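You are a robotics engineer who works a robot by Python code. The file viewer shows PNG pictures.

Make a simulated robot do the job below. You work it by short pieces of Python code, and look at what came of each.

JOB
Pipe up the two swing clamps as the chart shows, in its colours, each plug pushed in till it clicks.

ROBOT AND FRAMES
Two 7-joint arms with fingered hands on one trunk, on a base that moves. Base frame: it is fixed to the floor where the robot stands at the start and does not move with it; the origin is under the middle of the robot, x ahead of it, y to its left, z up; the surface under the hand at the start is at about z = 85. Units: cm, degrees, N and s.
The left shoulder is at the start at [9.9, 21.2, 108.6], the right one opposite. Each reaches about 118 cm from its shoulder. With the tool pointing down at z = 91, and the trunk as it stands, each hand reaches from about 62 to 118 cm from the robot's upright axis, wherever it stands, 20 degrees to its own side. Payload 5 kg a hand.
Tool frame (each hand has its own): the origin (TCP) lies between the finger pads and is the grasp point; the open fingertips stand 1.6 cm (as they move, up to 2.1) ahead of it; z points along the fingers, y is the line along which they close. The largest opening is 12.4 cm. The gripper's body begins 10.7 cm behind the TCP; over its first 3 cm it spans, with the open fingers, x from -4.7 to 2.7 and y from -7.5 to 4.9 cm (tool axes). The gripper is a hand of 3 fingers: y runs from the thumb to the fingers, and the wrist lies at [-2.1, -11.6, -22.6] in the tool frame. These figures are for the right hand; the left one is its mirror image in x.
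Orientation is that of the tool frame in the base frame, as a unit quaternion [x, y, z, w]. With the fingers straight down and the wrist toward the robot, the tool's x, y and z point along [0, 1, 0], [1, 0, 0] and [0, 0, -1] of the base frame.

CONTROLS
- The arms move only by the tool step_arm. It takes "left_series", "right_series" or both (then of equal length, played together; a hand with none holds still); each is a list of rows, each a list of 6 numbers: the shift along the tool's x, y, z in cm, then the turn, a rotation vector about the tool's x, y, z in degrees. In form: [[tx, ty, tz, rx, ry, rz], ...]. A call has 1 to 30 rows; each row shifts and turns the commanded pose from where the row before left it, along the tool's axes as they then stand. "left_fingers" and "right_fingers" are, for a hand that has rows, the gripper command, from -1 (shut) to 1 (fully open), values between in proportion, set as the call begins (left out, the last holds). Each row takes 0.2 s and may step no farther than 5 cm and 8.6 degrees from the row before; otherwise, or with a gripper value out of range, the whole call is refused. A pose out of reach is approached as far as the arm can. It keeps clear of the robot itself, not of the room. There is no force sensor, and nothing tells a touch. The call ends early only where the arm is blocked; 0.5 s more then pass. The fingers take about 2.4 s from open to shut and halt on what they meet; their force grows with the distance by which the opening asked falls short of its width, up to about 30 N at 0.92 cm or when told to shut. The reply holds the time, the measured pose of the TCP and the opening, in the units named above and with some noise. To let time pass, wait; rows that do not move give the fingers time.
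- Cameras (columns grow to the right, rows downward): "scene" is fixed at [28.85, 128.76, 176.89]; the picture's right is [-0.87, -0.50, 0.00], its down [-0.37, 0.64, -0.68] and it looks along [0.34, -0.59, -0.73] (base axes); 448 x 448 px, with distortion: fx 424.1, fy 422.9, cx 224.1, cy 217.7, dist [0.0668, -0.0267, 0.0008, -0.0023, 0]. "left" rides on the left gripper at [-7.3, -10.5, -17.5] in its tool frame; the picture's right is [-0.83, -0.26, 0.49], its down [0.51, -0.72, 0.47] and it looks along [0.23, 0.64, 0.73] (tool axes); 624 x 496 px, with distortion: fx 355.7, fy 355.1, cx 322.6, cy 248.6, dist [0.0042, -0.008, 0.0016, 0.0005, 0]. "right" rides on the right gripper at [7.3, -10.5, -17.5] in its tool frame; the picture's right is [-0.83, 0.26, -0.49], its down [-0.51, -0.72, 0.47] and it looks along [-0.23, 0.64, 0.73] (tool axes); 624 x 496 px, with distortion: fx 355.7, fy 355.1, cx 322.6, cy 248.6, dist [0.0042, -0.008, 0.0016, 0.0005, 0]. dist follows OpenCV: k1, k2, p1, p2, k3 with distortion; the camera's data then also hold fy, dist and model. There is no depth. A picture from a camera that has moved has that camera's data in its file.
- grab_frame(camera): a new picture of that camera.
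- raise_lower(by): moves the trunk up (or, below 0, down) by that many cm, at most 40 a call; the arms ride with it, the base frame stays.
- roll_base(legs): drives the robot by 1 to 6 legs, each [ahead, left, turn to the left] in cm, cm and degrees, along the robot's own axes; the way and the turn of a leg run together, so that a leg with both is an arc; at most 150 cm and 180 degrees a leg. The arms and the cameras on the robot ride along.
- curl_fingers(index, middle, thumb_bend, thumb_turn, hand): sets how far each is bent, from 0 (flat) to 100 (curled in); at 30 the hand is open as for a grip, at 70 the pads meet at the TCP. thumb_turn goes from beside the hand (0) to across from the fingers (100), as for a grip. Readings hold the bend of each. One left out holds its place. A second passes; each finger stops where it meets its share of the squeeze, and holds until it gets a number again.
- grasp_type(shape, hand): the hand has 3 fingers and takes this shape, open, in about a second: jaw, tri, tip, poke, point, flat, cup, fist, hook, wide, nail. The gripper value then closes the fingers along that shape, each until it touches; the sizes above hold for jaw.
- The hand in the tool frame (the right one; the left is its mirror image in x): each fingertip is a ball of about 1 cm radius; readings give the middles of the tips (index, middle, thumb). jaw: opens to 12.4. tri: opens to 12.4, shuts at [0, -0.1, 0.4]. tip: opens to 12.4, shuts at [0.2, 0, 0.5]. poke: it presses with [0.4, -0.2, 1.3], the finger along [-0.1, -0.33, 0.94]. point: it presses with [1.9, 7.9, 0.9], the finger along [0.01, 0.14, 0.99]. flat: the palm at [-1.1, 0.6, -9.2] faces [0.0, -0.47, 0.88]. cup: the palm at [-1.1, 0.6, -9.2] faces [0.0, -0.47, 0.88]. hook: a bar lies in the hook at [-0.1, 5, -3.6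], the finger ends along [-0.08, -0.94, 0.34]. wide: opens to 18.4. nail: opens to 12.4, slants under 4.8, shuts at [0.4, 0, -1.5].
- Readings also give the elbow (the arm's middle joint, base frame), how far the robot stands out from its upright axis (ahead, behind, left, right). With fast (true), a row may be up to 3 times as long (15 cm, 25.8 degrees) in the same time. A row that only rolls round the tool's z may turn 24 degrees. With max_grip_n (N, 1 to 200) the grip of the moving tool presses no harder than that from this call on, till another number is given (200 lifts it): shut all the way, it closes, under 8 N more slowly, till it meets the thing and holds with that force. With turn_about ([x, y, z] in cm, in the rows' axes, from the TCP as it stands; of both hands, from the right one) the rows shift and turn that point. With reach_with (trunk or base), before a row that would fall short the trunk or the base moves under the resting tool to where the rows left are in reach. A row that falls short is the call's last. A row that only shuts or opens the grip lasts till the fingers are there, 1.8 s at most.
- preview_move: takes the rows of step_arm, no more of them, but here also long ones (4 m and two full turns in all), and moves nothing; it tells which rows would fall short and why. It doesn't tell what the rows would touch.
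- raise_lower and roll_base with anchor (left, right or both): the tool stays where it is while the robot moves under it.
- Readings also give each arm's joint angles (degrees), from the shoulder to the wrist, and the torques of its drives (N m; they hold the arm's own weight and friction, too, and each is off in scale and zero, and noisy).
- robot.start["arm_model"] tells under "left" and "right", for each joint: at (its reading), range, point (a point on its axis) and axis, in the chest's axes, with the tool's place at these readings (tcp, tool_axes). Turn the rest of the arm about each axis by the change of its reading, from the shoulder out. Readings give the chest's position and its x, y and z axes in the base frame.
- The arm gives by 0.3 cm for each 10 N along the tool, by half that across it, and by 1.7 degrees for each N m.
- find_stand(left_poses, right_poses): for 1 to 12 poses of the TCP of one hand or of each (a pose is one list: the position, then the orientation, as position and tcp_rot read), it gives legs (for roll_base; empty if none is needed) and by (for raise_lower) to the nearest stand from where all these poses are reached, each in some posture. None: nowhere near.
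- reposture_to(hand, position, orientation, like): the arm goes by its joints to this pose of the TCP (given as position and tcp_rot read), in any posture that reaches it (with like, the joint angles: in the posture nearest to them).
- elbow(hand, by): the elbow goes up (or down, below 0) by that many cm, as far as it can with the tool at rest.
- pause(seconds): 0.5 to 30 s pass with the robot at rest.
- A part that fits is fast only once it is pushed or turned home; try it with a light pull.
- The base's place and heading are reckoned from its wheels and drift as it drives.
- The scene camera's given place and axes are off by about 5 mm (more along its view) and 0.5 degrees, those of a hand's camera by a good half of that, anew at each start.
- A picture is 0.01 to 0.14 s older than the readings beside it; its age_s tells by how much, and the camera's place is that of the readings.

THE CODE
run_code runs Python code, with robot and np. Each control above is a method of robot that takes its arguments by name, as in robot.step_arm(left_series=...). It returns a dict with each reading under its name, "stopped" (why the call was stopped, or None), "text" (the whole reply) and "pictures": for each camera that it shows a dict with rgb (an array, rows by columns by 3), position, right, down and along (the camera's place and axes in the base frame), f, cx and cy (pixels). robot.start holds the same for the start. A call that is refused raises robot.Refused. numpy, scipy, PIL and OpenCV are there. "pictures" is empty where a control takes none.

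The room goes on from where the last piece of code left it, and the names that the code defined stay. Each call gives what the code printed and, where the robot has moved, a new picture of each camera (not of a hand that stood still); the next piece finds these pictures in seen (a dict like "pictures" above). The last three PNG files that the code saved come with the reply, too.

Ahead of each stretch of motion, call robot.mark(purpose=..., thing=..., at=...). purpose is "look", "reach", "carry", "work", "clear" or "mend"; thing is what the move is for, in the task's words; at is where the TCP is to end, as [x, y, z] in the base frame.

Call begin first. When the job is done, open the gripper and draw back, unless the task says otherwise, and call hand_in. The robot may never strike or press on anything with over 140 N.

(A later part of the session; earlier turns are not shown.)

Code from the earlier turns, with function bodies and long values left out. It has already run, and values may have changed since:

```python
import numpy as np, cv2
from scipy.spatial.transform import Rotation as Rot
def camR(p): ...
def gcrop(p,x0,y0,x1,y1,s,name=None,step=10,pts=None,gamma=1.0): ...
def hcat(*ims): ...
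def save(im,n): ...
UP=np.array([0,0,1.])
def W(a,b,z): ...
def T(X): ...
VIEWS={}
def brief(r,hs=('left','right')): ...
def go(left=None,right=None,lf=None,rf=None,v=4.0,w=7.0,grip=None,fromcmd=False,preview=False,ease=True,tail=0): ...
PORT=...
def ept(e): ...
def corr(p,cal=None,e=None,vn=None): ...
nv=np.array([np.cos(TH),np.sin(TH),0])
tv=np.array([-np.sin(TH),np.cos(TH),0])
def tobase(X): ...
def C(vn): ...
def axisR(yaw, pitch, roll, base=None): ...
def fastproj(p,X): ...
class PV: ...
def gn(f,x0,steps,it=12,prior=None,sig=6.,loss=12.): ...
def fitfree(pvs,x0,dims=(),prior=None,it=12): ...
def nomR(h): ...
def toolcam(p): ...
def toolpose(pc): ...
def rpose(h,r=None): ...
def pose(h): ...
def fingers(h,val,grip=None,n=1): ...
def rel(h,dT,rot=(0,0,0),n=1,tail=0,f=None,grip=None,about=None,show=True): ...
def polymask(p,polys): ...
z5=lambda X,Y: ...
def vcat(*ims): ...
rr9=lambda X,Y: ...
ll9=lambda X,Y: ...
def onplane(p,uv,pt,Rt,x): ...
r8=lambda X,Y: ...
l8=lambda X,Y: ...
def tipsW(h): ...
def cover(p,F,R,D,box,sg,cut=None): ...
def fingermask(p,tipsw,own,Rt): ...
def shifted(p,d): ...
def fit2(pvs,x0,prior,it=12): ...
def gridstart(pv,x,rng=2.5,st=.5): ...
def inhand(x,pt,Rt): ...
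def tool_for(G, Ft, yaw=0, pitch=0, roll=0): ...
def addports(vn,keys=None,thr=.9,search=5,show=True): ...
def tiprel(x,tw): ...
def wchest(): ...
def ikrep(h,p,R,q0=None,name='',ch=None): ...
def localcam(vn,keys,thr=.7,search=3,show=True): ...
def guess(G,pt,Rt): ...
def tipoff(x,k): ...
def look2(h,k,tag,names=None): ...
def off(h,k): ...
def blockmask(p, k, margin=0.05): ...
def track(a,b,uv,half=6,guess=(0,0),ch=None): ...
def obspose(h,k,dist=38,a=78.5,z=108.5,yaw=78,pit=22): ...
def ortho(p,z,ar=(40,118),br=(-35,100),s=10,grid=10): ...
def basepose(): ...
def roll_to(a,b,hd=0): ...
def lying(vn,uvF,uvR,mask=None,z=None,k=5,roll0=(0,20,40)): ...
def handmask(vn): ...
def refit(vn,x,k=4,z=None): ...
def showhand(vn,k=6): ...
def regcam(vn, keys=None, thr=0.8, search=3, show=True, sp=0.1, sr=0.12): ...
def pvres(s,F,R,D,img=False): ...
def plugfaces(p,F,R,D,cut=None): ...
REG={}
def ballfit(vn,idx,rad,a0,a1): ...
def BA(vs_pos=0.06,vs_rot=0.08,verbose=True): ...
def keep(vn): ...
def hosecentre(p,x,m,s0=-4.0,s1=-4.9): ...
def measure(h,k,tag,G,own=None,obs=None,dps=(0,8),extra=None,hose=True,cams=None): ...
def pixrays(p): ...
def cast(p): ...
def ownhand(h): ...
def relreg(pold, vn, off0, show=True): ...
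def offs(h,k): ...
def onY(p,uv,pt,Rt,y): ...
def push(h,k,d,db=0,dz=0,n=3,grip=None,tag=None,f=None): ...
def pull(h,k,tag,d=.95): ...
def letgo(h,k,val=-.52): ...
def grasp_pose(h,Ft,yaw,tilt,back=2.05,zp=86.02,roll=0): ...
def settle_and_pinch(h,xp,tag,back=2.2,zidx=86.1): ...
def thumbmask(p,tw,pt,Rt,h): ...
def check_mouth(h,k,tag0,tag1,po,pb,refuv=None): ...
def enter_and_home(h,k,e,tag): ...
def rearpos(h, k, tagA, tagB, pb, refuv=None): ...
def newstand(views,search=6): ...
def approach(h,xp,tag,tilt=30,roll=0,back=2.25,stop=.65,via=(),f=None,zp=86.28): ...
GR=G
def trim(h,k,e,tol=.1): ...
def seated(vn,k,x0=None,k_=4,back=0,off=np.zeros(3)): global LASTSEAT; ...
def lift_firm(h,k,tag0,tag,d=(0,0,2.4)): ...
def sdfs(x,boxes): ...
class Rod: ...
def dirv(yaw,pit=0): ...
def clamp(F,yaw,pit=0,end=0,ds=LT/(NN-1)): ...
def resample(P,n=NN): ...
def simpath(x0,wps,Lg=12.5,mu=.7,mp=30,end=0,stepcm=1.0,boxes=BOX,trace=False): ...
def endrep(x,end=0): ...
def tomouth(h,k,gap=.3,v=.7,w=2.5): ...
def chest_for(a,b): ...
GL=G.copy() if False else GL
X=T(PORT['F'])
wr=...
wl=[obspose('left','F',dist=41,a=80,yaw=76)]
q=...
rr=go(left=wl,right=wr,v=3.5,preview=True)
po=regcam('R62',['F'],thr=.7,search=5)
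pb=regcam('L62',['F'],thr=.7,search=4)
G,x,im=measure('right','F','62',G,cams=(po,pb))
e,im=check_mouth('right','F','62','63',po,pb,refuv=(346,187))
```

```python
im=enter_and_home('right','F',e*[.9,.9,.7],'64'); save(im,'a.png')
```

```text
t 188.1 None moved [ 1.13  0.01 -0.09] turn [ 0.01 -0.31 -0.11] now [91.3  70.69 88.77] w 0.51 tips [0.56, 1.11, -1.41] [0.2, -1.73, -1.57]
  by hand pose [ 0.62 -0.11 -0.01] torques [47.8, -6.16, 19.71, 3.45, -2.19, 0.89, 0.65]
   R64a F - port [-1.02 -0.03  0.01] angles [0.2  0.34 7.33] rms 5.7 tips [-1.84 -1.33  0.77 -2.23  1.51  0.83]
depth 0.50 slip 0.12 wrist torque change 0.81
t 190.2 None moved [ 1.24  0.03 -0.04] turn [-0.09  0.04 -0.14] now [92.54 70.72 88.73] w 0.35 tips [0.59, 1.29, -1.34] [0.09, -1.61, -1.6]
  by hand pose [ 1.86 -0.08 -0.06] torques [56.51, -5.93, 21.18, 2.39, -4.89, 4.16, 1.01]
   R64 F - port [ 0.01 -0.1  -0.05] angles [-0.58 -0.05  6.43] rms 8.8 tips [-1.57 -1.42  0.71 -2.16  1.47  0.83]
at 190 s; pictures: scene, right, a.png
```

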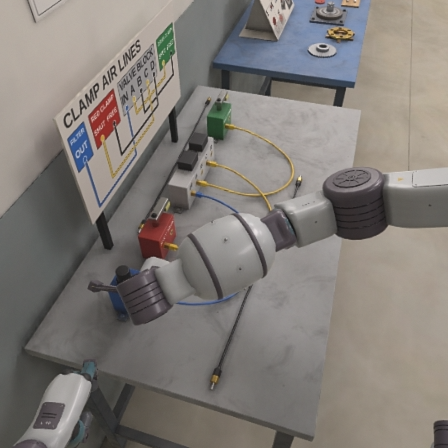

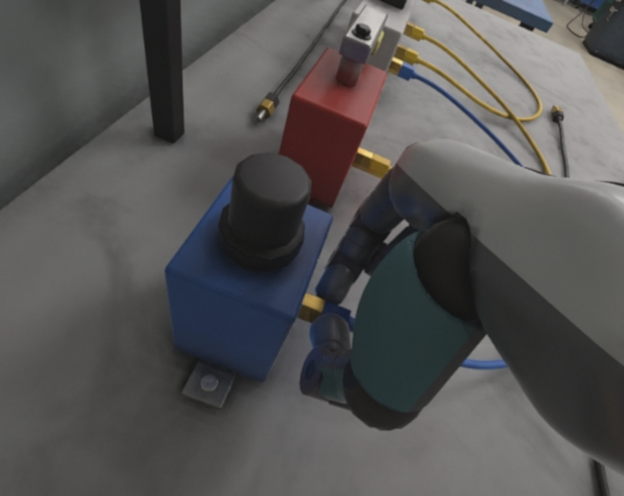

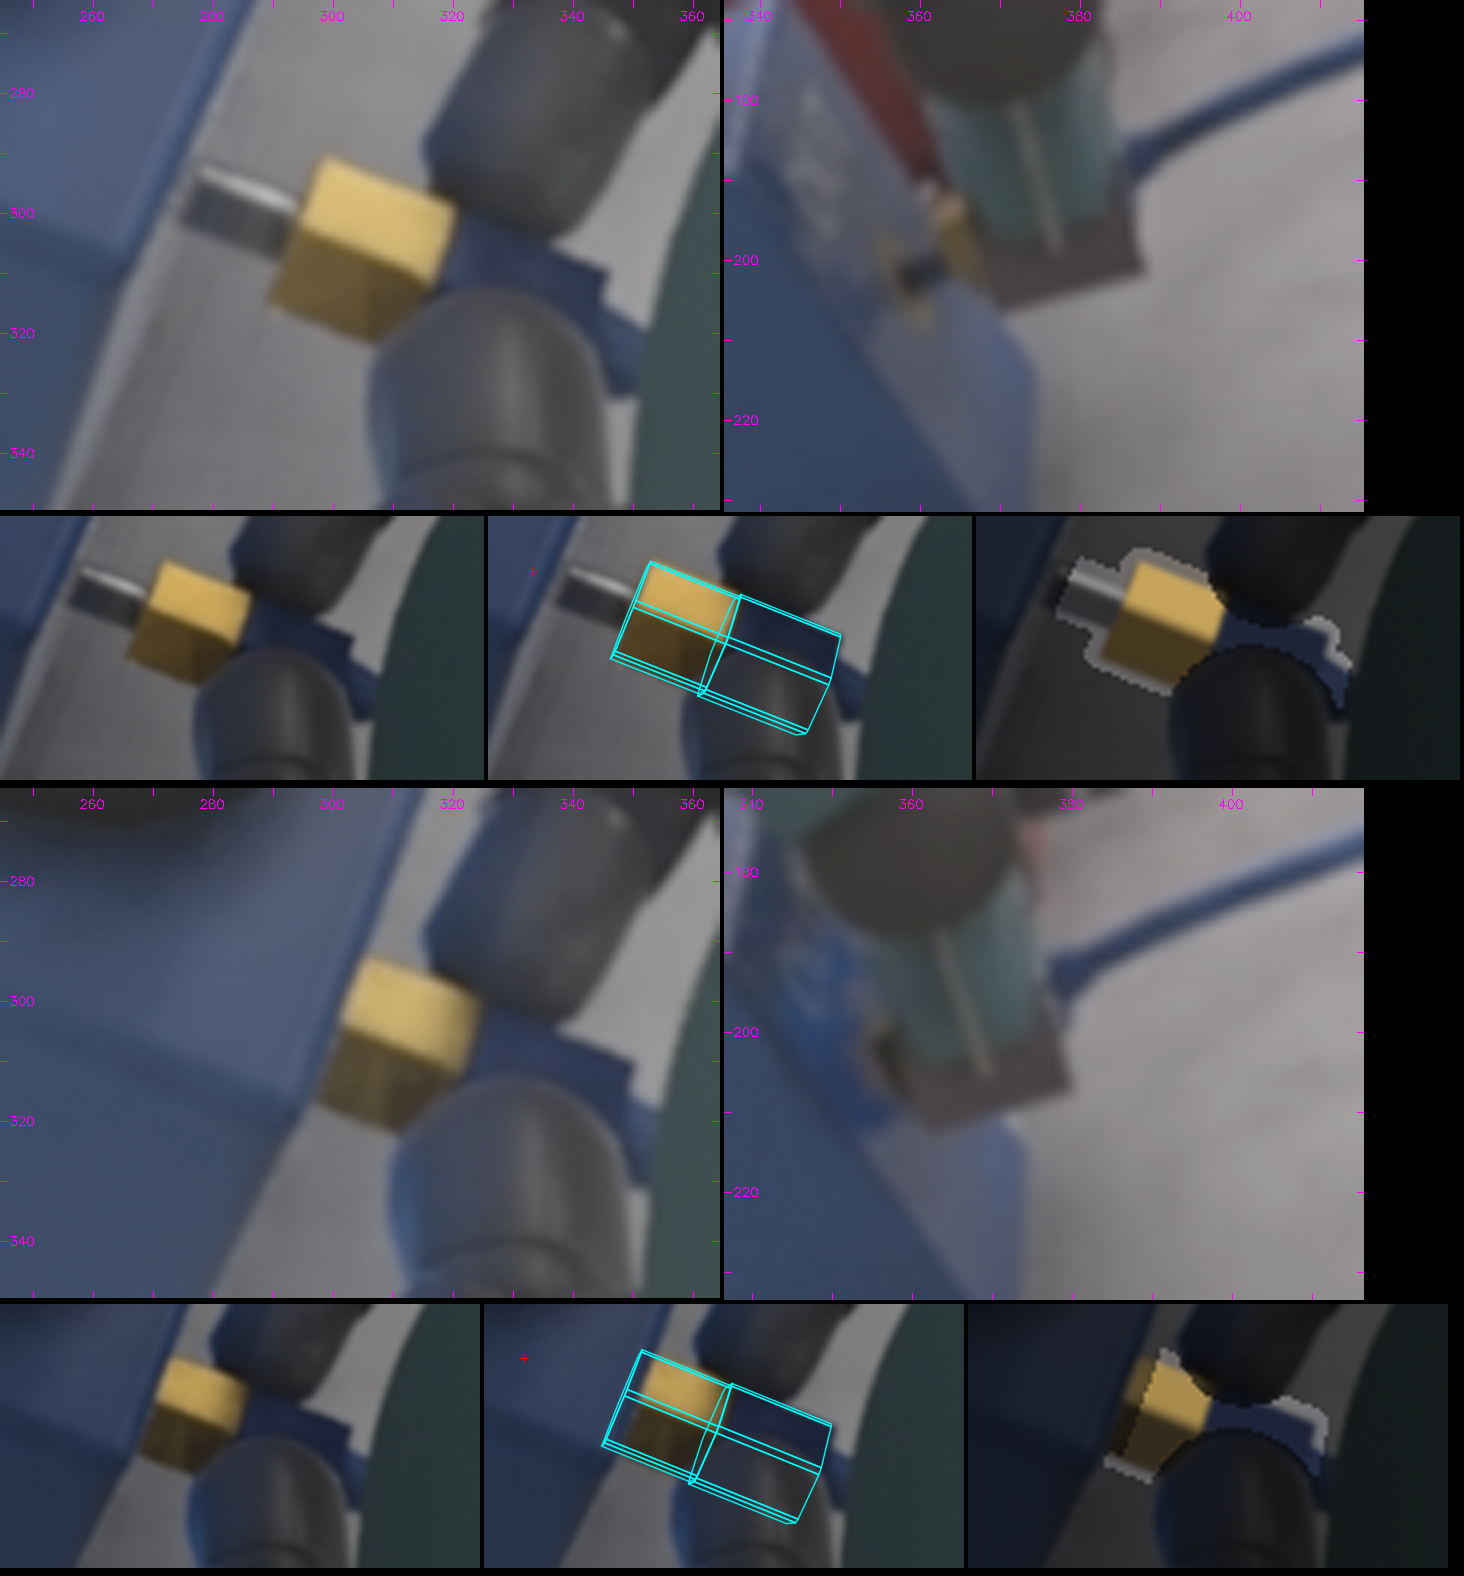

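```python
im=pull('right','F','65',1.05); save(im,'a.png')
```

```text
t 191.5 None moved [-0.23 -0.14  0.13] turn [-0.01  0.1   0.25] now [92.31 70.58 88.86] w 0.37 tips [0.64, 1.07, -1.3] [0.09, -1.59, -1.6]
  by hand pose [ 1.63 -0.21  0.06] torques [43.71, -7.86, 17.59, 3.81, -0.25, -1.2, 0.13]
   R65 F - port [-0.15 -0.22  0.08] angles [-0.43 -0.03  6.62] rms 7.1 tips [-1.58 -1.22  0.68 -2.23  1.43  0.83]
at 192 s; pictures: scene, left, a.png
```

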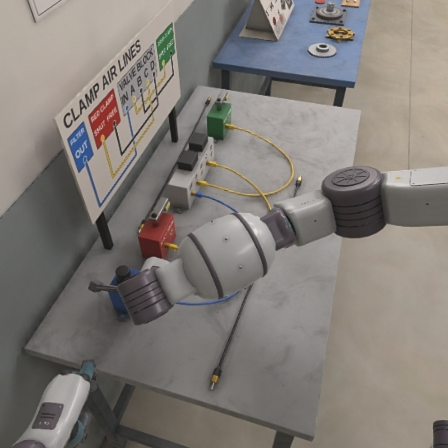

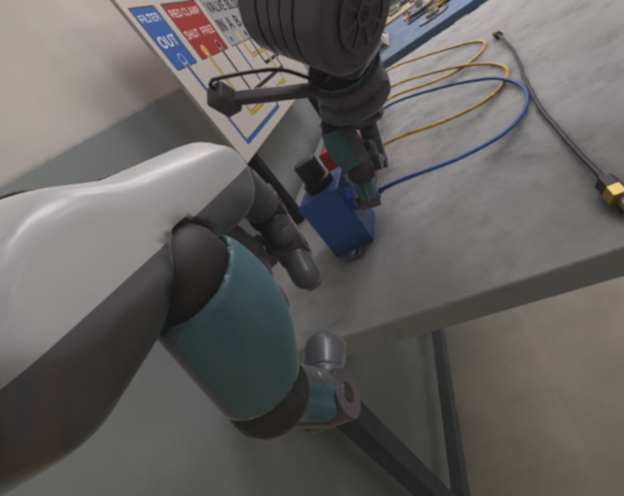

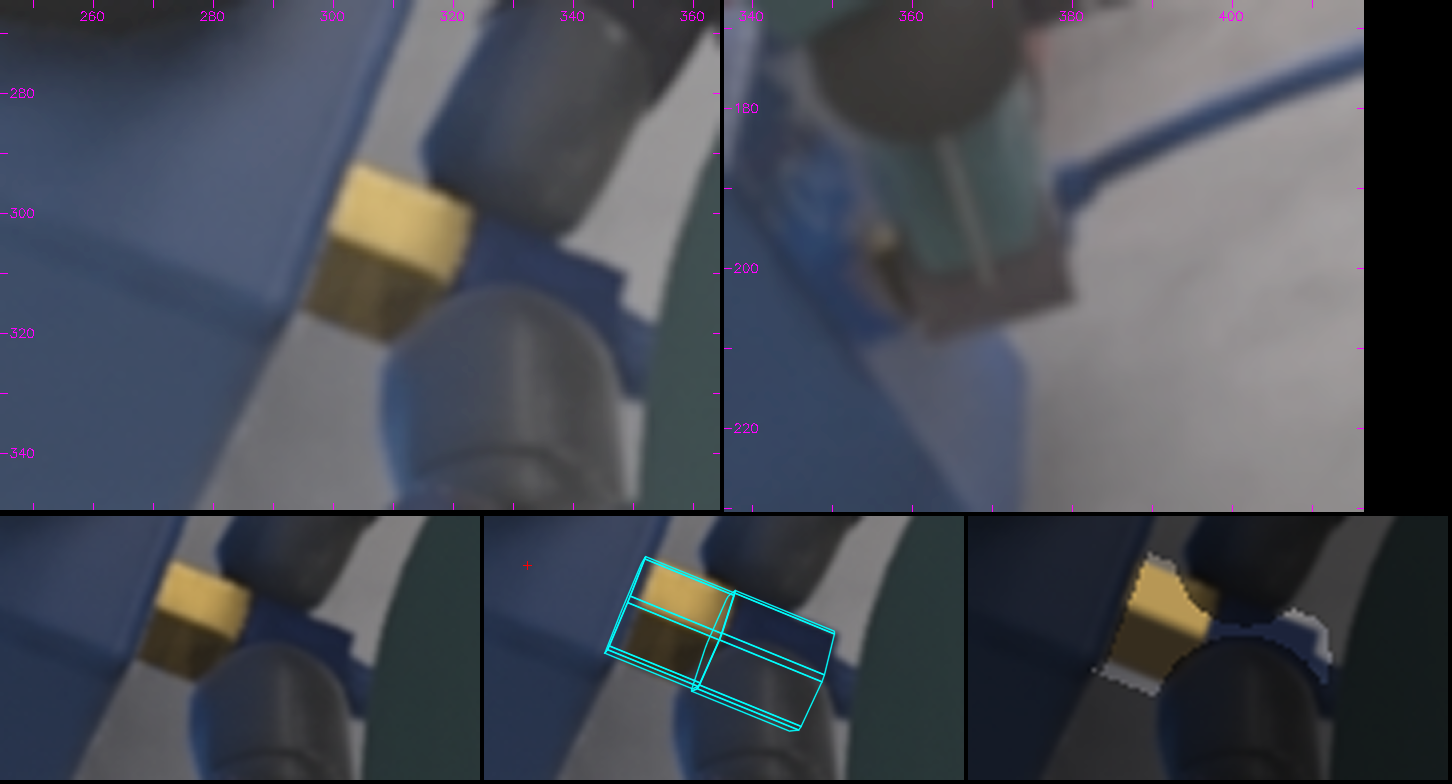

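```python
im=pull('right','F','65b',.85); save(im,'a.png')
for v in ('L65','L65b'):
    print(v,'cone',track(VIEWS['L64'],VIEWS[v],np.array([386.,189]),(7,6)),'block',track(VIEWS['L64'],VIEWS[v],np.array([352.,254]),9),'knob',track(VIEWS['L64'],VIEWS[v],np.array([312.,172]),12))
```

```text
t 193.0 None moved [-0.82  0.06 -0.08] turn [ 0.07  0.14 -0.02] now [91.48 70.63 88.78] w 0.23 tips [0.64, 1.07, -1.3] [0.24, -1.63, -1.59]
  by hand pose [ 0.81 -0.15 -0.02] torques [45.17, -6.35, 17.57, 3.56, -0.96, -0.59, 0.46]
   R65b F - port [-0.72 -0.16 -0.04] angles [-0.15  0.07  7.63] rms 4.8 tips [-1.84 -1.22  0.72 -2.33  1.47  0.91]
L65 cone [ 0.34 -2.93] block [ 0.1  -2.32] knob [-0.1  -3.19]
L65b cone [ 5.32 -4.72] block [-0.03 -1.64] knob [-0.18 -2.2 ]
at 193 s; pictures: scene, right, a.png
```

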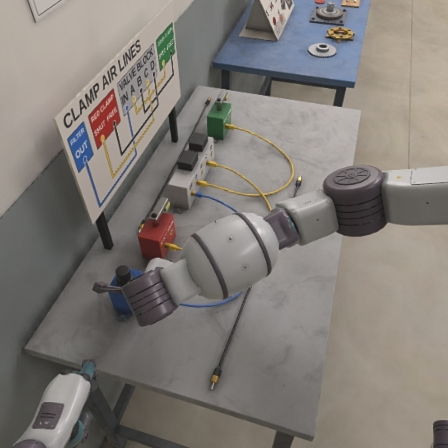

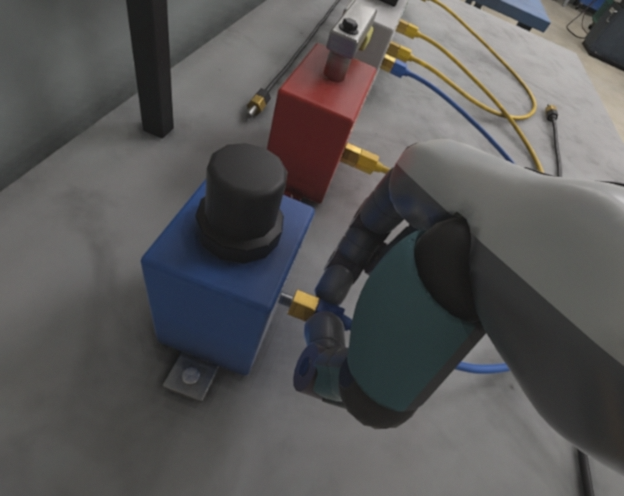

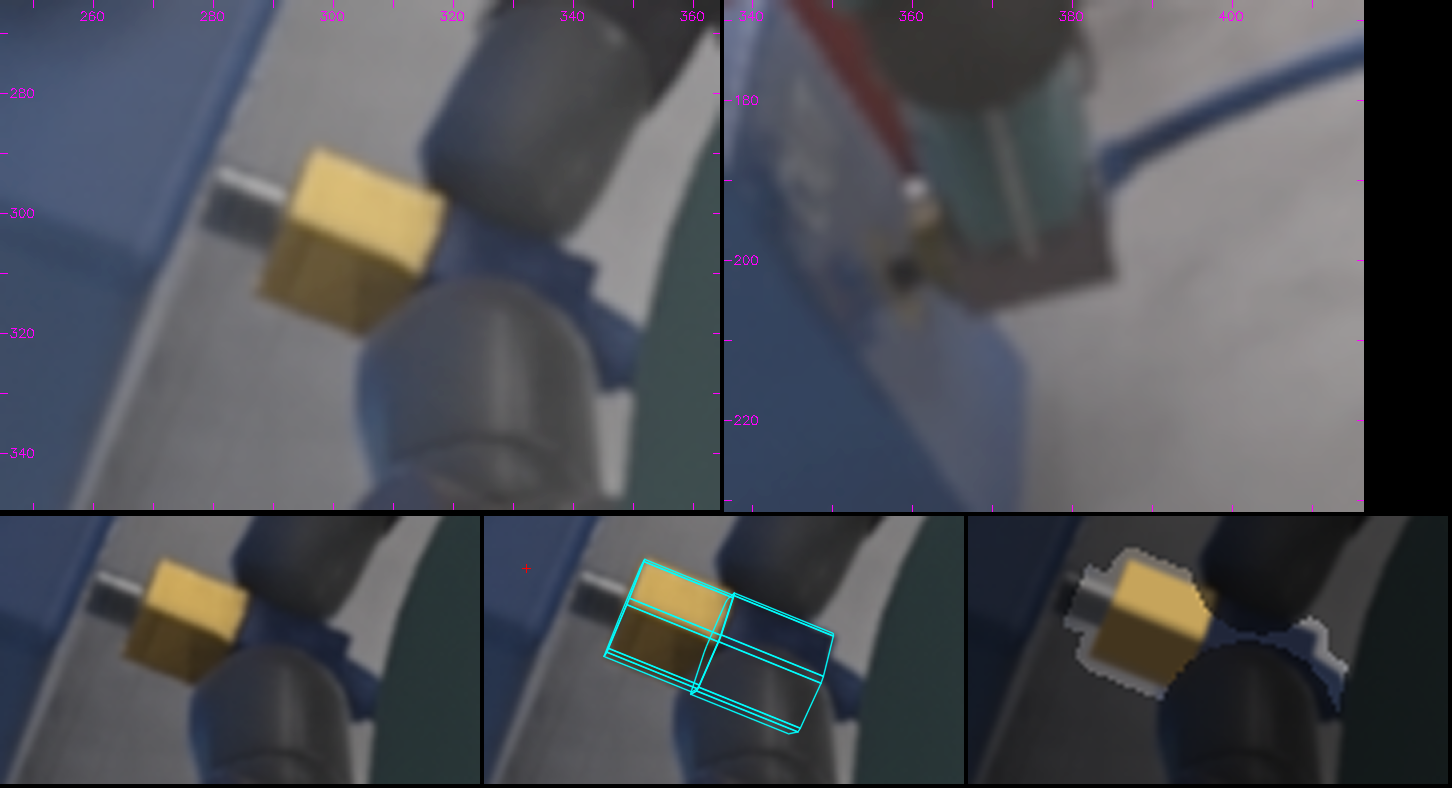

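```python
last=None
for v,p in VIEWS.items():
    if 'r' not in p or v[0] not in 'LR' or p['r'] is None: continue
    h='left' if v[0]=='L' else 'right'; r=p['r']
    if r.get(h+'_gripper_width',9)>1.0: continue
    try: pt,Rt=toolpose(C(v))
    except Exception as ex: continue
    if T(pt)[0]<87 or T(pt)[2]<88: continue
    print(v,'t',r['time_s'],T(pt),'w',r[h+'_gripper_width'],'thumb x',r[h+'_fingertips'][2][0],'tq',r[h+'_joint torques'])
```

```text
L7 t 19.3 [ 88.25 -18.78  88.04] w 0.0 thumb x 0.1 tq [37.66, 0.38, 8.24, 14.32, -0.07, 1.77, 0.26]
L14 t 36.1 [90.3  -0.1  88.46] w 0.53 thumb x -0.3 tq [40.87, -3.18, 3.98, 14.72, -1.66, 0.12, 0.22]
L15 t 37.1 [90.75 -0.34 88.78] w 0.53 thumb x -0.3 tq [41.22, -3.61, 3.01, 15.05, -1.56, 0.17, 0.13]
L16 t 39.7 [91.25 -0.2  88.75] w 0.49 thumb x -0.3 tq [43.96, -4.99, 2.77, 15.05, -1.63, 0.82, 0.29]
L17 t 41.1 [91.87 -0.2  88.64] w 0.49 thumb x -0.21 tq [44.22, -3.76, 3.16, 16.16, -1.87, 1.49, 0.39]
L18 t 42.6 [92.61 -0.25 88.76] w 0.42 thumb x 0.05 tq [48.13, -4.16, 4.86, 16.11, -2.43, 2.93, 0.67]
L19 t 43.4 [92.83 -0.09 88.76] w 0.47 thumb x 0.05 tq [50.21, -2.82, 4.09, 17.17, -2.8, 3.68, 0.83]
L20 t 44.3 [93.04  0.   88.7 ] w 0.42 thumb x 0.07 tq [52.51, -3.88, 4.14, 17.04, -2.96, 4.83, 0.91]
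L21 t 45.6 [92.71 -0.19 88.71] w 0.41 thumb x -0.06 tq [38.93, -5.2, 2.17, 13.94, -0.78, -2.02, -0.21]
R28 t 69.8 [88.4  29.77 88.39] w 0.56 thumb x 0.28 tq [37.5, 4.44, 21.3, 6.21, -1.66, 0.52, 0.42]
R29 t 72.3 [90.24 29.58 88.72] w 0.53 thumb x 0.28 tq [40.22, 2.87, 19.38, 6.57, -1.44, 0.51, 0.41]
R30 t 73.8 [90.86 29.62 88.73] w 0.49 thumb x 0.28 tq [42.75, 2.2, 19.95, 5.31, -2.02, 1.17, 0.61]
R31 t 76.0 [92.54 29.65 88.78] w 0.37 thumb x -0.08 tq [49.67, 0.3, 22.56, 8.01, -3.7, 4.53, 1.1]
R32 t 77.2 [92.26 29.75 88.71] w 0.33 thumb x 0.09 tq [37.9, 2.21, 18.67, 4.28, -0.85, -0.7, 0.24]
R38 t 96.8 [87.64 55.21 88.61] w 0.52 thumb x 0.28 tq [42.27, -6.58, 19.39, 4.88, -1.42, 0.06, 0.38]
R39 t 98.7 [90.36 55.14 88.82] w 0.52 thumb x 0.28 tq [43.04, -5.57, 19.14, 4.07, -1.15, 0.12, 0.46]
R40a t 100.1 [91.23 55.3  88.73] w 0.51 thumb x 0.28 tq [46.33, -6.3, 19.68, 3.59, -1.74, 0.52, 0.43]
R40 t 102.2 [92.51 55.21 88.8 ] w 0.34 thumb x -0.06 tq [51.32, -5.09, 20.81, 2.16, -4.04, 3.58, 0.84]
R41 t 102.9 [92.59 55.2  88.85] w 0.31 thumb x -0.11 tq [53.91, -3.58, 20.74, 2.09, -4.8, 3.96, 1.0]
R42 t 104.2 [92.46 55.2  88.57] w 0.31 thumb x 0.0 tq [39.02, -7.17, 16.25, 3.93, 0.35, -1.29, 0.04]
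L47 t 128.6 [87.64 20.61 88.64] w 0.56 thumb x -0.28 tq [39.58, -2.37, 2.41, 15.34, -1.61, 0.39, 0.26]
L48 t 130.5 [90.42 20.33 88.83] w 0.56 thumb x -0.28 tq [41.72, -2.03, 2.11, 15.23, -1.55, 0.39, 0.18]
L49a t 132.7 [91.11 20.56 88.54] w 0.56 thumb x -0.27 tq [44.34, -2.36, 2.55, 14.88, -1.92, 1.21, 0.49]
L49 t 134.8 [92.58 20.59 88.83] w 0.38 thumb x 0.01 tq [50.93, -1.87, 2.39, 17.09, -2.36, 5.12, 0.83]
L50 t 136.2 [92.45 20.58 88.63] w 0.34 thumb x -0.12 tq [39.87, -2.46, 1.88, 13.11, -1.0, -1.47, -0.05]
L54 t 152.1 [87.82 34.81 88.64] w 0.54 thumb x -0.23 tq [40.43, 8.21, 11.09, 9.64, -1.55, -0.02, 0.24]
L55 t 154.1 [90.38 34.73 88.56] w 0.55 thumb x -0.18 tq [41.85, 7.81, 11.14, 8.68, -1.53, 0.07, 0.25]
L56a t 156.3 [91.28 35.01 88.6 ] w 0.53 thumb x -0.27 tq [45.41, 6.07, 11.23, 9.44, -1.9, 1.06, 0.37]
L56 t 158.5 [92.61 34.94 88.57] w 0.4 thumb x -0.05 tq [49.83, 5.78, 13.05, 10.11, -3.1, 3.65, 0.73]
L57 t 159.8 [92.43 34.95 88.56] w 0.4 thumb x -0.2 tq [38.22, 5.76, 8.33, 8.92, 0.11, -2.25, -0.36]
R62 t 184.7 [87.84 71.   88.7 ] w 0.54 thumb x 0.27 tq [43.64, -6.11, 19.24, 3.79, -1.49, -0.01, 0.44]
R63 t 186.6 [90.17 70.68 88.86] w 0.51 thumb x 0.27 tq [44.87, -4.89, 19.7, 3.92, -1.38, 0.08, 0.39]
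R64a t 188.1 [91.3  70.69 88.77] w 0.51 thumb x 0.2 tq [47.8, -6.16, 19.71, 3.45, -2.19, 0.89, 0.65]
R64 t 190.2 [92.54 70.72 88.73] w 0.35 thumb x 0.09 tq [56.51, -5.93, 21.18, 2.39, -4.89, 4.16, 1.01]
R65 t 191.5 [92.31 70.58 88.86] w 0.37 thumb x 0.09 tq [43.71, -7.86, 17.59, 3.81, -0.25, -1.2, 0.13]
R65b t 193.0 [91.48 70.63 88.78] w 0.23 thumb x 0.24 tq [45.17, -6.35, 17.57, 3.56, -0.96, -0.59, 0.46]
at 193 s; pictures: none, as the robot has not moved
```

```python
robot.mark(purpose='mend',thing='draw the freed blue plug clear of OUT of the filter',at=tobase(pose('right')[0]-1.0*nv))
r=rel('right',(-.95,.08,0),n=3,tail=2); print(offs('right','F'),r['right_joint torques'])
im0=look2('right','F','66')
e,im=check_mouth('right','F','62','66',po,pb,refuv=(346,187)); print(e); save(im,'a.png')
```

```text
t 194.2 None moved [-1.13  0.31 -0.  ] turn [-0.1  -0.08  0.02] now [90.35 70.95 88.78] w 0.22 tips [0.64, 1.07, -1.3] [0.12, -1.62, -1.66]
[-0.32  0.15 -0.01] [45.86, -6.67, 18.95, 3.61, -1.46, -0.08, 0.4]
read pose: tip off [-0.32  0.16 -0.02] angles [-0.18  0.19] | side view px [ 2.61 -1.53] ref [ 0.22 -0.03] -> extra dz 0.02 (or db -0.05)
[-0.32  0.16  0.  ]
at 195 s; pictures: scene, right, a.png
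```

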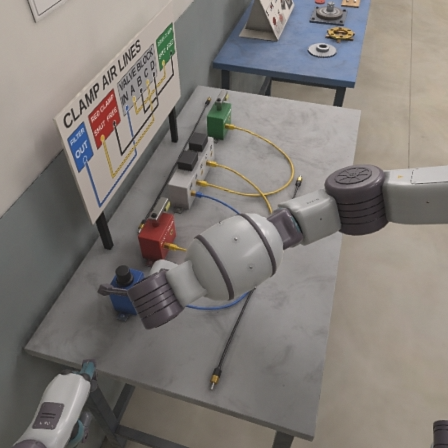

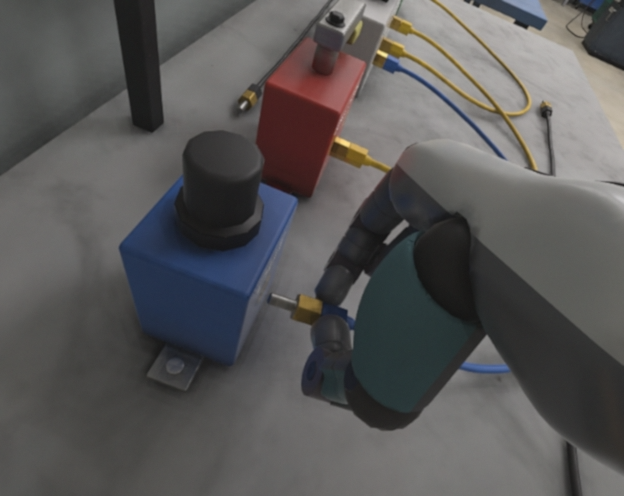

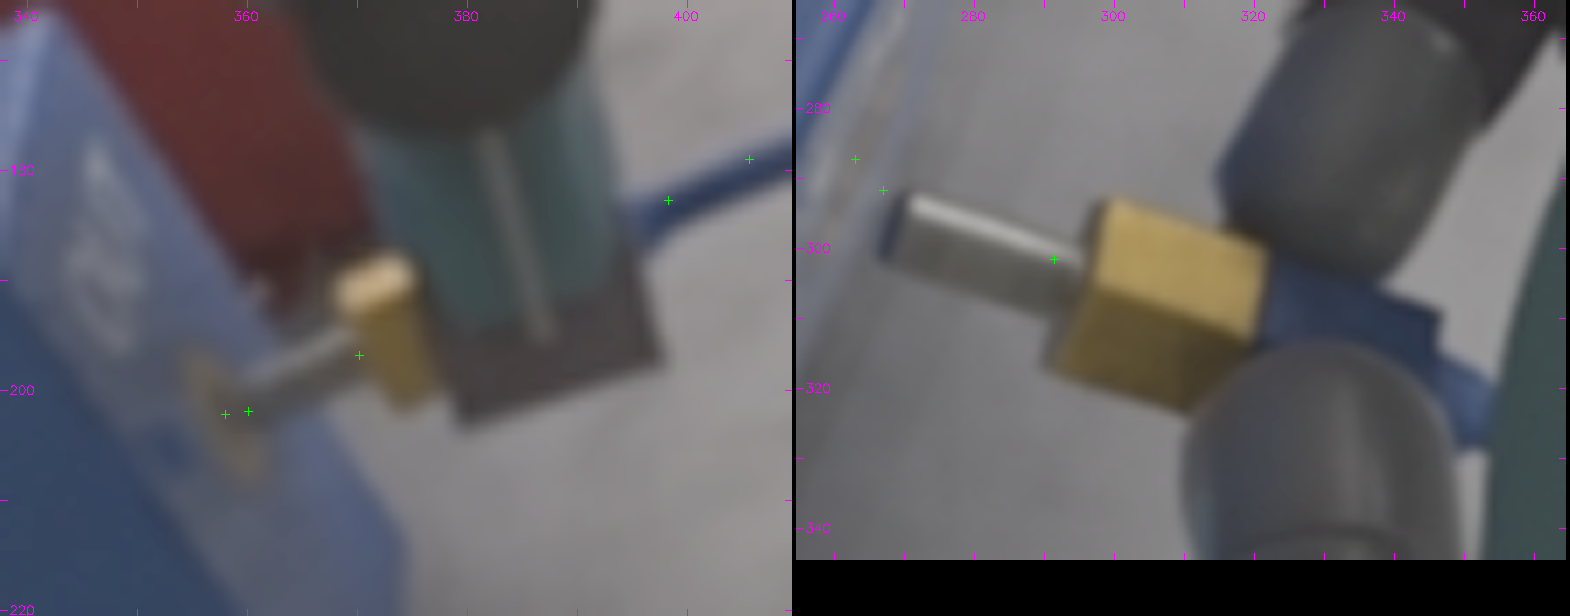

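```python
def carry_cams(h,tag0,tag1,po,pb,refuv):
    o='right' if h=='left' else 'left'; H,O=h[0].upper(),o[0].upper()
    d=po['position']-corr(VIEWS[H+tag0])['position']; dR=camR(po)@camR(corr(VIEWS[H+tag0])).T
    pn=corr(VIEWS[H+tag1],vn=np.r_[d,np.degrees(Rot.from_matrix(dR).as_rotvec())])
    dr=track(VIEWS[O+tag0],VIEWS[O+tag1],np.array(refuv,float),9); pbs=dict(shifted(pb,dr)); pbs['rgb']=VIEWS[O+tag1]['rgb']; return pn,pbs
pn,pbs=carry_cams('right','62','66',po,pb,(346,187))
m2=np.ones(pbs['rgb'].shape[:2],bool); m2[:,:361]=False
Gold=G; REGold=dict(REG)
G2,x,im=measure('right','F','66',G,cams=(pn,pbs),extra=(blockmask(pn,'F',.1),m2)); save(im,'a.png'); print(G2,REG)
```

```text
   [92.44 71.58 89.63  8.38  6.64  3.73] obs rms 4.4 du -0.57 hose -0.10 TIP OFF [-0.55  0.66  0.33] tips [-1.77 -1.25  0.74 -1.96  1.49  0.98]
   [92.44 71.57 89.61  8.29  6.43  3.7 ] obs rms 4.3 du -0.43 hose -0.09 TIP OFF [-0.55  0.65  0.31] tips [-1.77 -1.25  0.75 -1.96  1.5   0.99]
{'f': array([ 2.11, -0.42, -0.37]), 'R': array([[ 0.98, -0.12,  0.15],
       [-0.13, -0.99,  0.08],
       [ 0.13, -0.1 , -0.99]])} {'right': array([ 0.08,  0.22, -0.04]), 'left': array([-0.06,  0.09, -0.09])}
at 195 s; pictures: a.png
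```

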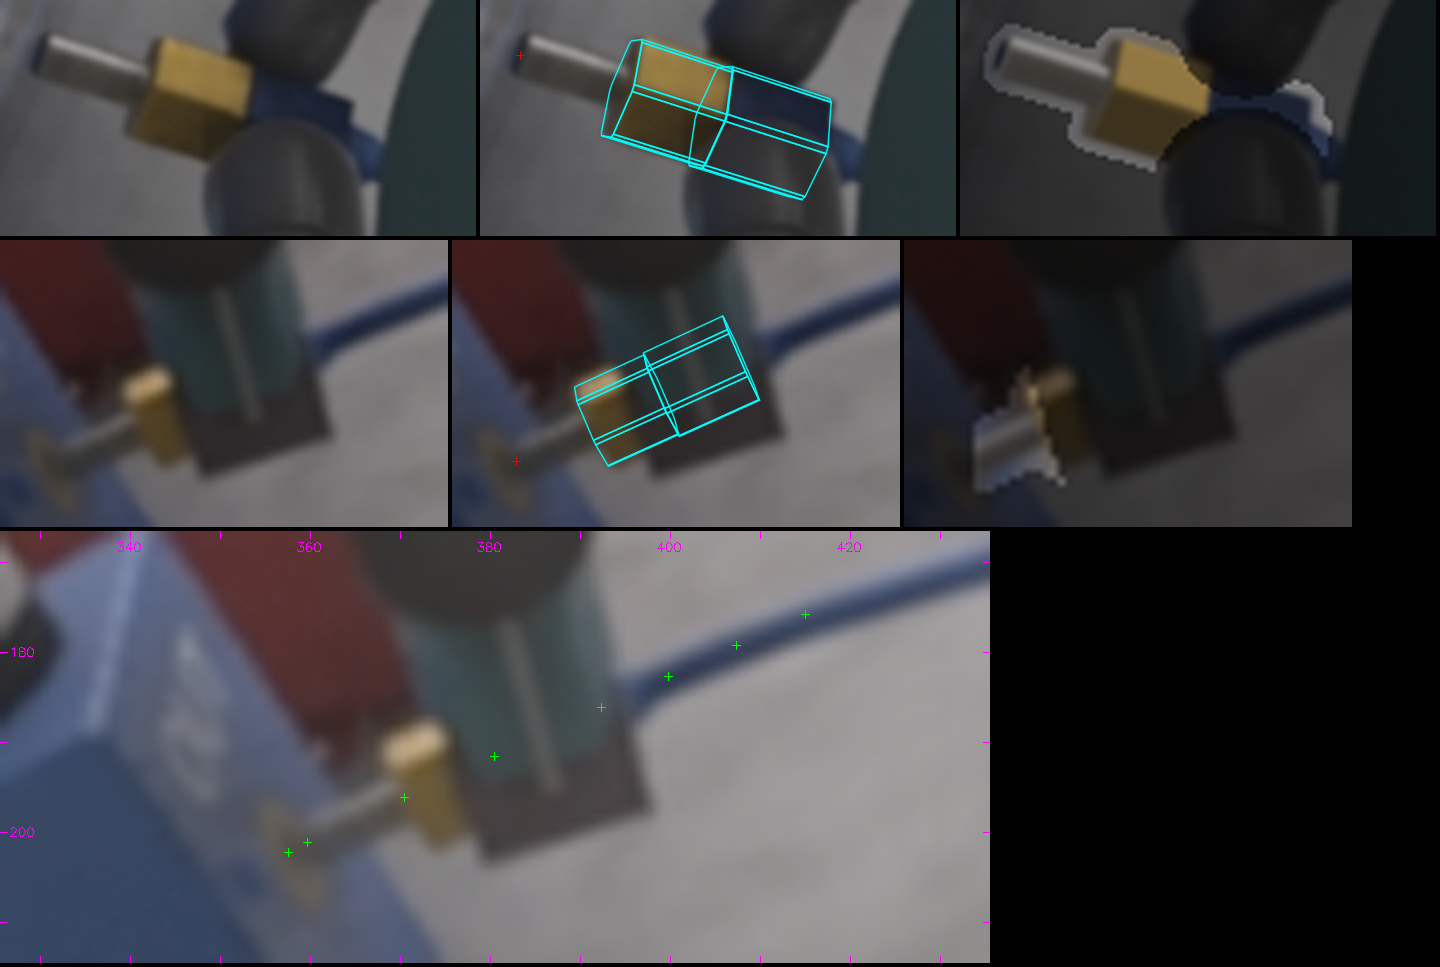

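```python
G=G2; X=T(PORT['F']-REG['right'])
robot.mark(purpose='mend',thing='line the blue plug up with OUT of the filter again',at=tobase(tool_for(G,(X[0]-2.4,X[1],X[2]))[0]))
r=go(right=[tool_for(G,(X[0]-1.52-.9,X[1],X[2]))],v=.6,w=2.5,tail=3,rf=-1,grip=16); brief(r,['right'])
im0=look2('right','F','67')
pn,pbs=carry_cams('right','62','67',po,pb,(346,187))
G3,x,im=measure('right','F','67',G,cams=(pn,pbs),extra=(blockmask(pn,'F',.1),m2)); save(im,'a.png'); print(G3,REG)
save(gcrop(pn,225,255,365,345,8,pts=fastproj(pn,np.array([PORT['F']])),gamma=.75),'b.png')
```

```text
right 10 rows; off [ 0.08 -0.22  0.01] [-0.05  0.17 -0.01]
t 197.5 stopped None base [-14.39, 76.36, 13.6]
  right T [90.18 69.91 88.75] w 0.3 tips [[0.67, 0.99, -1.27], [-1.13, -0.25, -7.22], [0.0, -1.7, -1.51]] q [80.1, 4.7, -74.0, 47.5, 33.8, -107.5, 138.2] elb [ 51.  56. 117.]
   [92.16 71.03 89.59  1.59  5.17  7.42] obs rms 4.7 du -0.15 hose -0.15 TIP OFF [-0.81 -0.07  0.25] tips [-1.71 -1.25  0.75 -1.94  1.52  0.92]
   [92.15 71.03 89.59  1.68  5.3   7.5 ] obs rms 5.2 du -0.16 hose -0.07 TIP OFF [-0.82 -0.06  0.25] tips [-1.7  -1.25  0.76 -1.94  1.52  0.93]
{'f': array([ 2.12, -0.53, -0.47]), 'R': array([[ 0.99, -0.16,  0.06],
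       [-0.16, -0.98,  0.14],
       [ 0.04, -0.15, -0.99]])} {'right': array([ 0.08,  0.21, -0.04]), 'left': array([-0.06,  0.09, -0.09])}
at 198 s; pictures: scene, right, a.png, b.png
```

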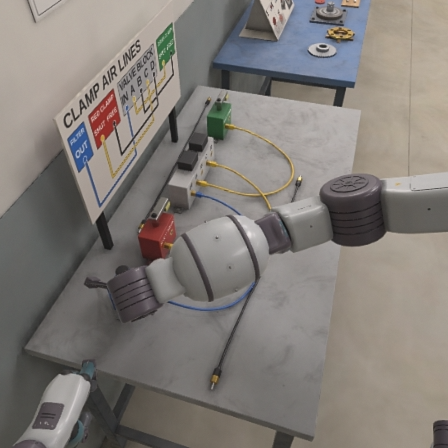

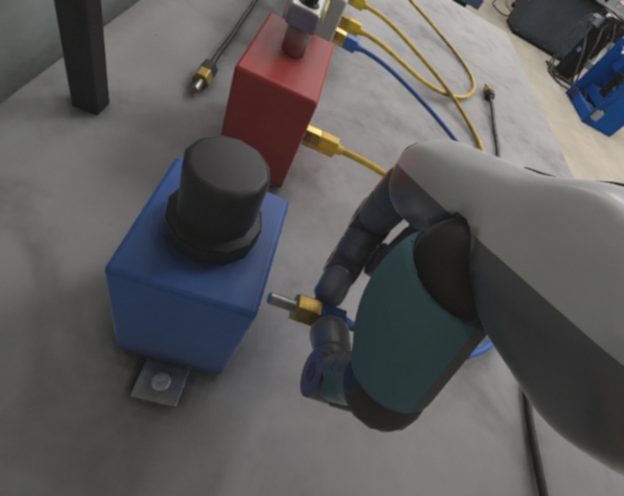

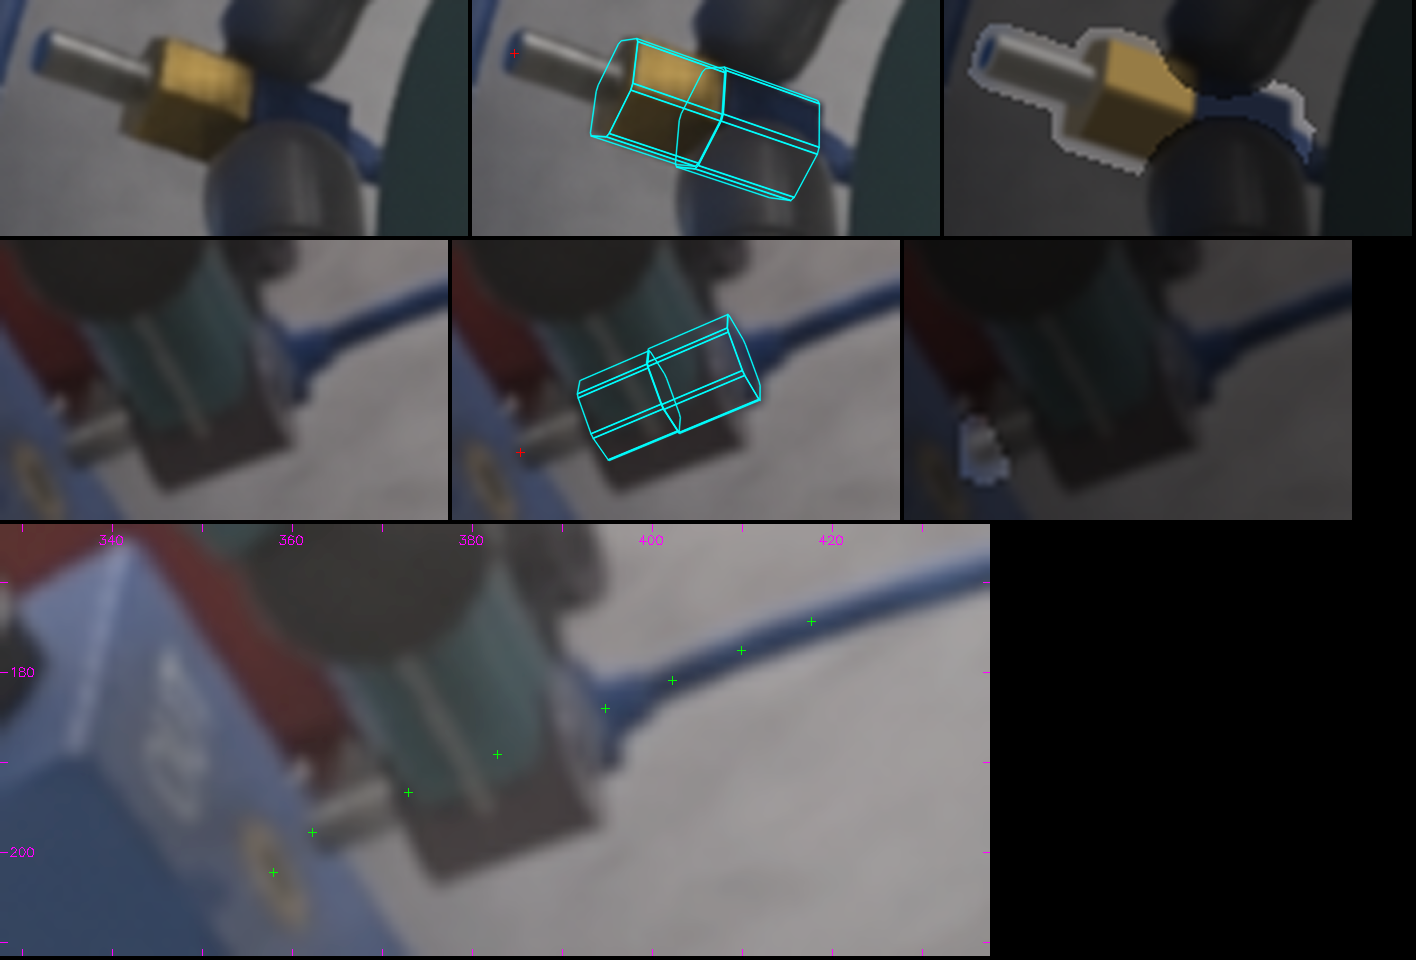

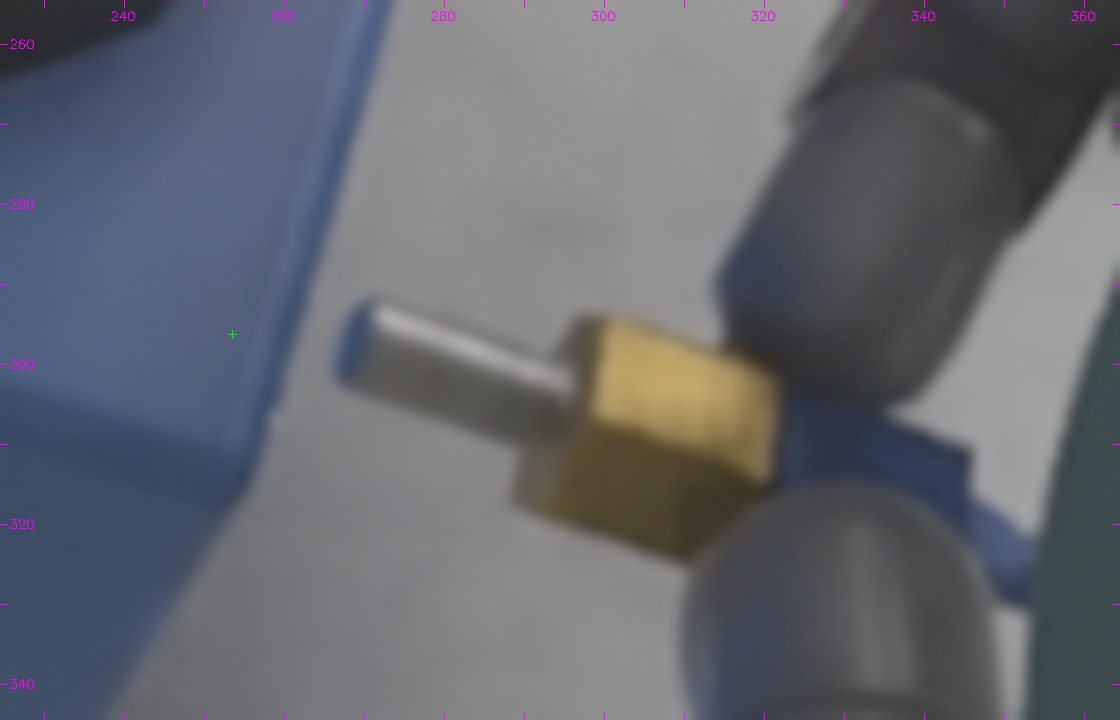

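```python
def topview(p,k,z=93.9,s=45,da=(-1.5,8),db=5.5):
    X=T(PORT[k]); return ortho(p,z,ar=(X[0]+da[0],X[0]+da[1]),br=(X[1]-db,X[1]+db),s=s,grid=2)
pn63,_=carry_cams('right','62','63',po,pb,(346,187))
save(hcat(topview(po,'F'),topview(pn63,'F'),topview(pn,'F')),'a.png')
pr,im=relreg(po,'R67',po['position']-corr(VIEWS['R62'])['position']); save(im,'b.png')
print(T(pr['position']-pn['position']))
```

```text
R67 52 features, sideways px [-18.02   1.92  12.07] pose change [0.05 0.26 0.03] [ 0.01 -0.   -0.01]
[0.05 0.26 0.03]
at 198 s; pictures: a.png, b.png
```

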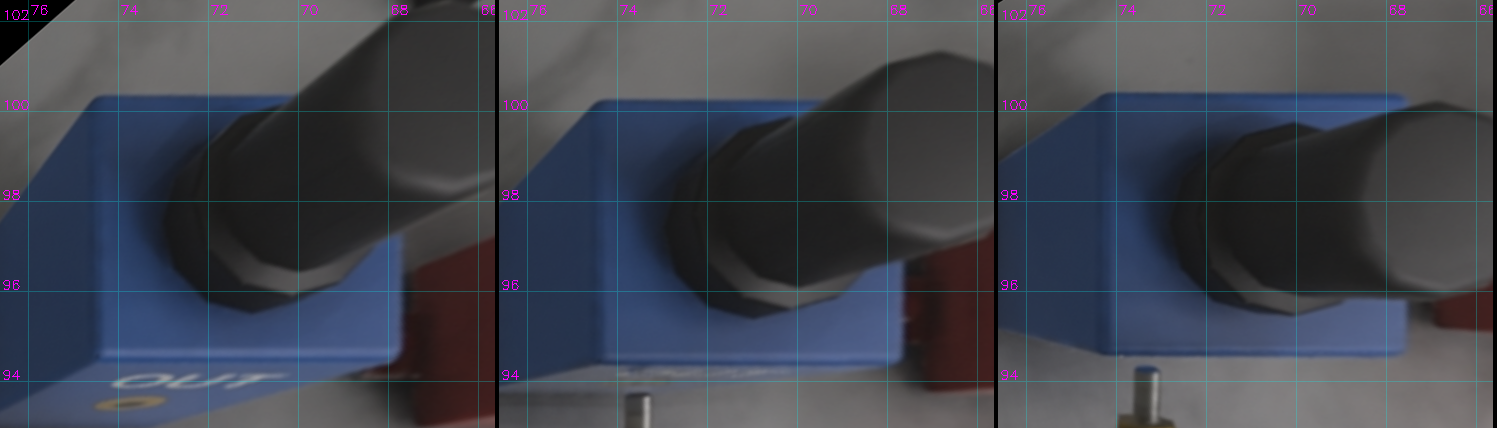

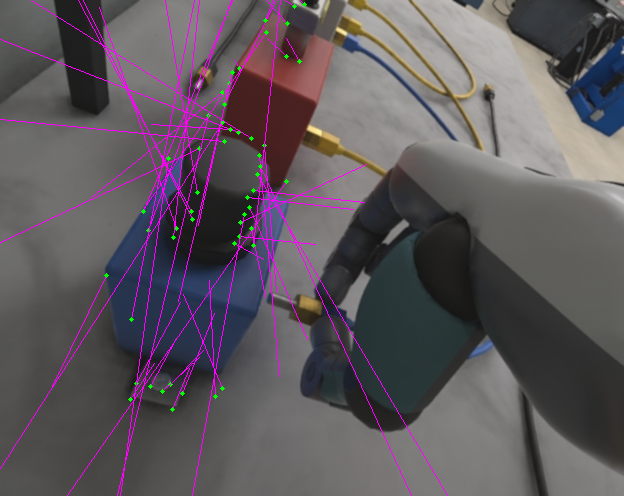

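```python
def patch(p,z,ar,br,s=30):
    A=np.arange(ar[1],ar[0],-1/s); B=np.arange(br[1],br[0],-1/s); Bb,Aa=np.meshgrid(B,A); uv=fastproj(p,Aa[...,None]*nv+Bb[...,None]*tv+z*UP).astype(np.float32)
    return cv2.remap(p['rgb'].astype(np.float32),uv[...,0],uv[...,1],cv2.INTER_CUBIC)
def edgeshift(p0,p1,z,ar,br,axis,s=30,rng=.5):
    # shift (cm, + = toward larger a or b) of an edge in p1 against p0
    pr=[]
    for p in (p0,p1):
        im=patch(p,z,ar,br,s); im=im/ im.mean(); g=np.diff(im.mean(0 if axis=='b' else 1),axis=0); pr.append(g)
    n=int(rng*s); sc=np.array([np.sum(pr[0][n:-n]*pr[1][n+d:len(pr[1])-n+d]) for d in range(-n,n+1)]); i=int(np.clip(sc.argmax(),1,2*n-1))
    d=i-n+.5*(sc[i-1]-sc[i+1])/(sc[i-1]-2*sc[i]+sc[i+1]); return -d/s
def edgereg(p0,p1,edges,sp=.15):
    rows=[];y=[]; c=T(p1['position'])
    for z,ar,br,axis in edges:
        d=edgeshift(p0,p1,z,ar,br,axis); m=np.mean(br if axis=='b' else ar); j=1 if axis=='b' else 0
        row=np.zeros(3); row[j]=-1; row[2]=(c[j]-m)/(c[2]-z); rows.append(row); y.append(d)
    A=np.r_[np.array(rows)/.03,np.eye(3)/sp]; v=np.linalg.lstsq(A,np.r_[np.array(y)/.03,0,0,0],rcond=None)[0]
    print('edge shifts',np.array(y),'camera change',v,'left',np.array(y)-np.array(rows)@v); q=dict(p1); q['position']=p1['position']+W(*v); return q
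save(hcat(*[np.clip(patch(p,85.45,(94,101),(73,79),50),0,255).astype(np.uint8) for p in (po,pn63,pn)]),'a.png')
EDF=[(93.85,(95,99.5),(73.4,75.4),'b'),(93.85,(94.8,95.6),(66.7,68.7),'b'),(93.85,(93.6,95.4),(68.2,72),'a'),(93.85,(99.4,101.2),(72,74),'a'),(85.4,(96.7,98.1),(76.2,78.2),'b')]
_=edgereg(po,pn63,EDF); pn2=edgereg(po,pn,EDF)
G3,x,im=measure('right','F','67',G3,cams=(pn2,pbs),extra=(blockmask(pn2,'F',.1),m2)); save(im,'b.png'); print(G3,REG)
```

```text
edge shifts [-0.06 -0.05 -0.09 -0.1  -0.06] camera change [0.09 0.07 0.02] left [-0.  0.  0. -0.  0.]
edge shifts [-0.22 -0.14  0.11  0.04 -0.24] camera change [-0.08  0.26  0.11] left [-0.02  0.01  0.01 -0.01 -0.  ]
   [92.07 71.27 89.67  1.42  4.83  7.87] obs rms 5.5 du -0.26 hose -0.04 TIP OFF [-0.9   0.17  0.32] tips [-1.7  -1.24  0.77 -1.94  1.52  0.94]
   [92.08 71.29 89.71  1.68  5.25  7.45] obs rms 5.1 du -0.11 hose -0.09 TIP OFF [-0.89  0.2   0.37] tips [-1.71 -1.25  0.74 -1.94  1.51  0.92]
{'f': array([ 2.12, -0.54, -0.49]), 'R': array([[ 0.99, -0.16,  0.06],
       [-0.16, -0.98,  0.14],
       [ 0.04, -0.15, -0.99]])} {'right': array([-0.06,  0.44,  0.07]), 'left': array([-0.06,  0.09, -0.09])}
at 198 s; pictures: a.png, b.png
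```

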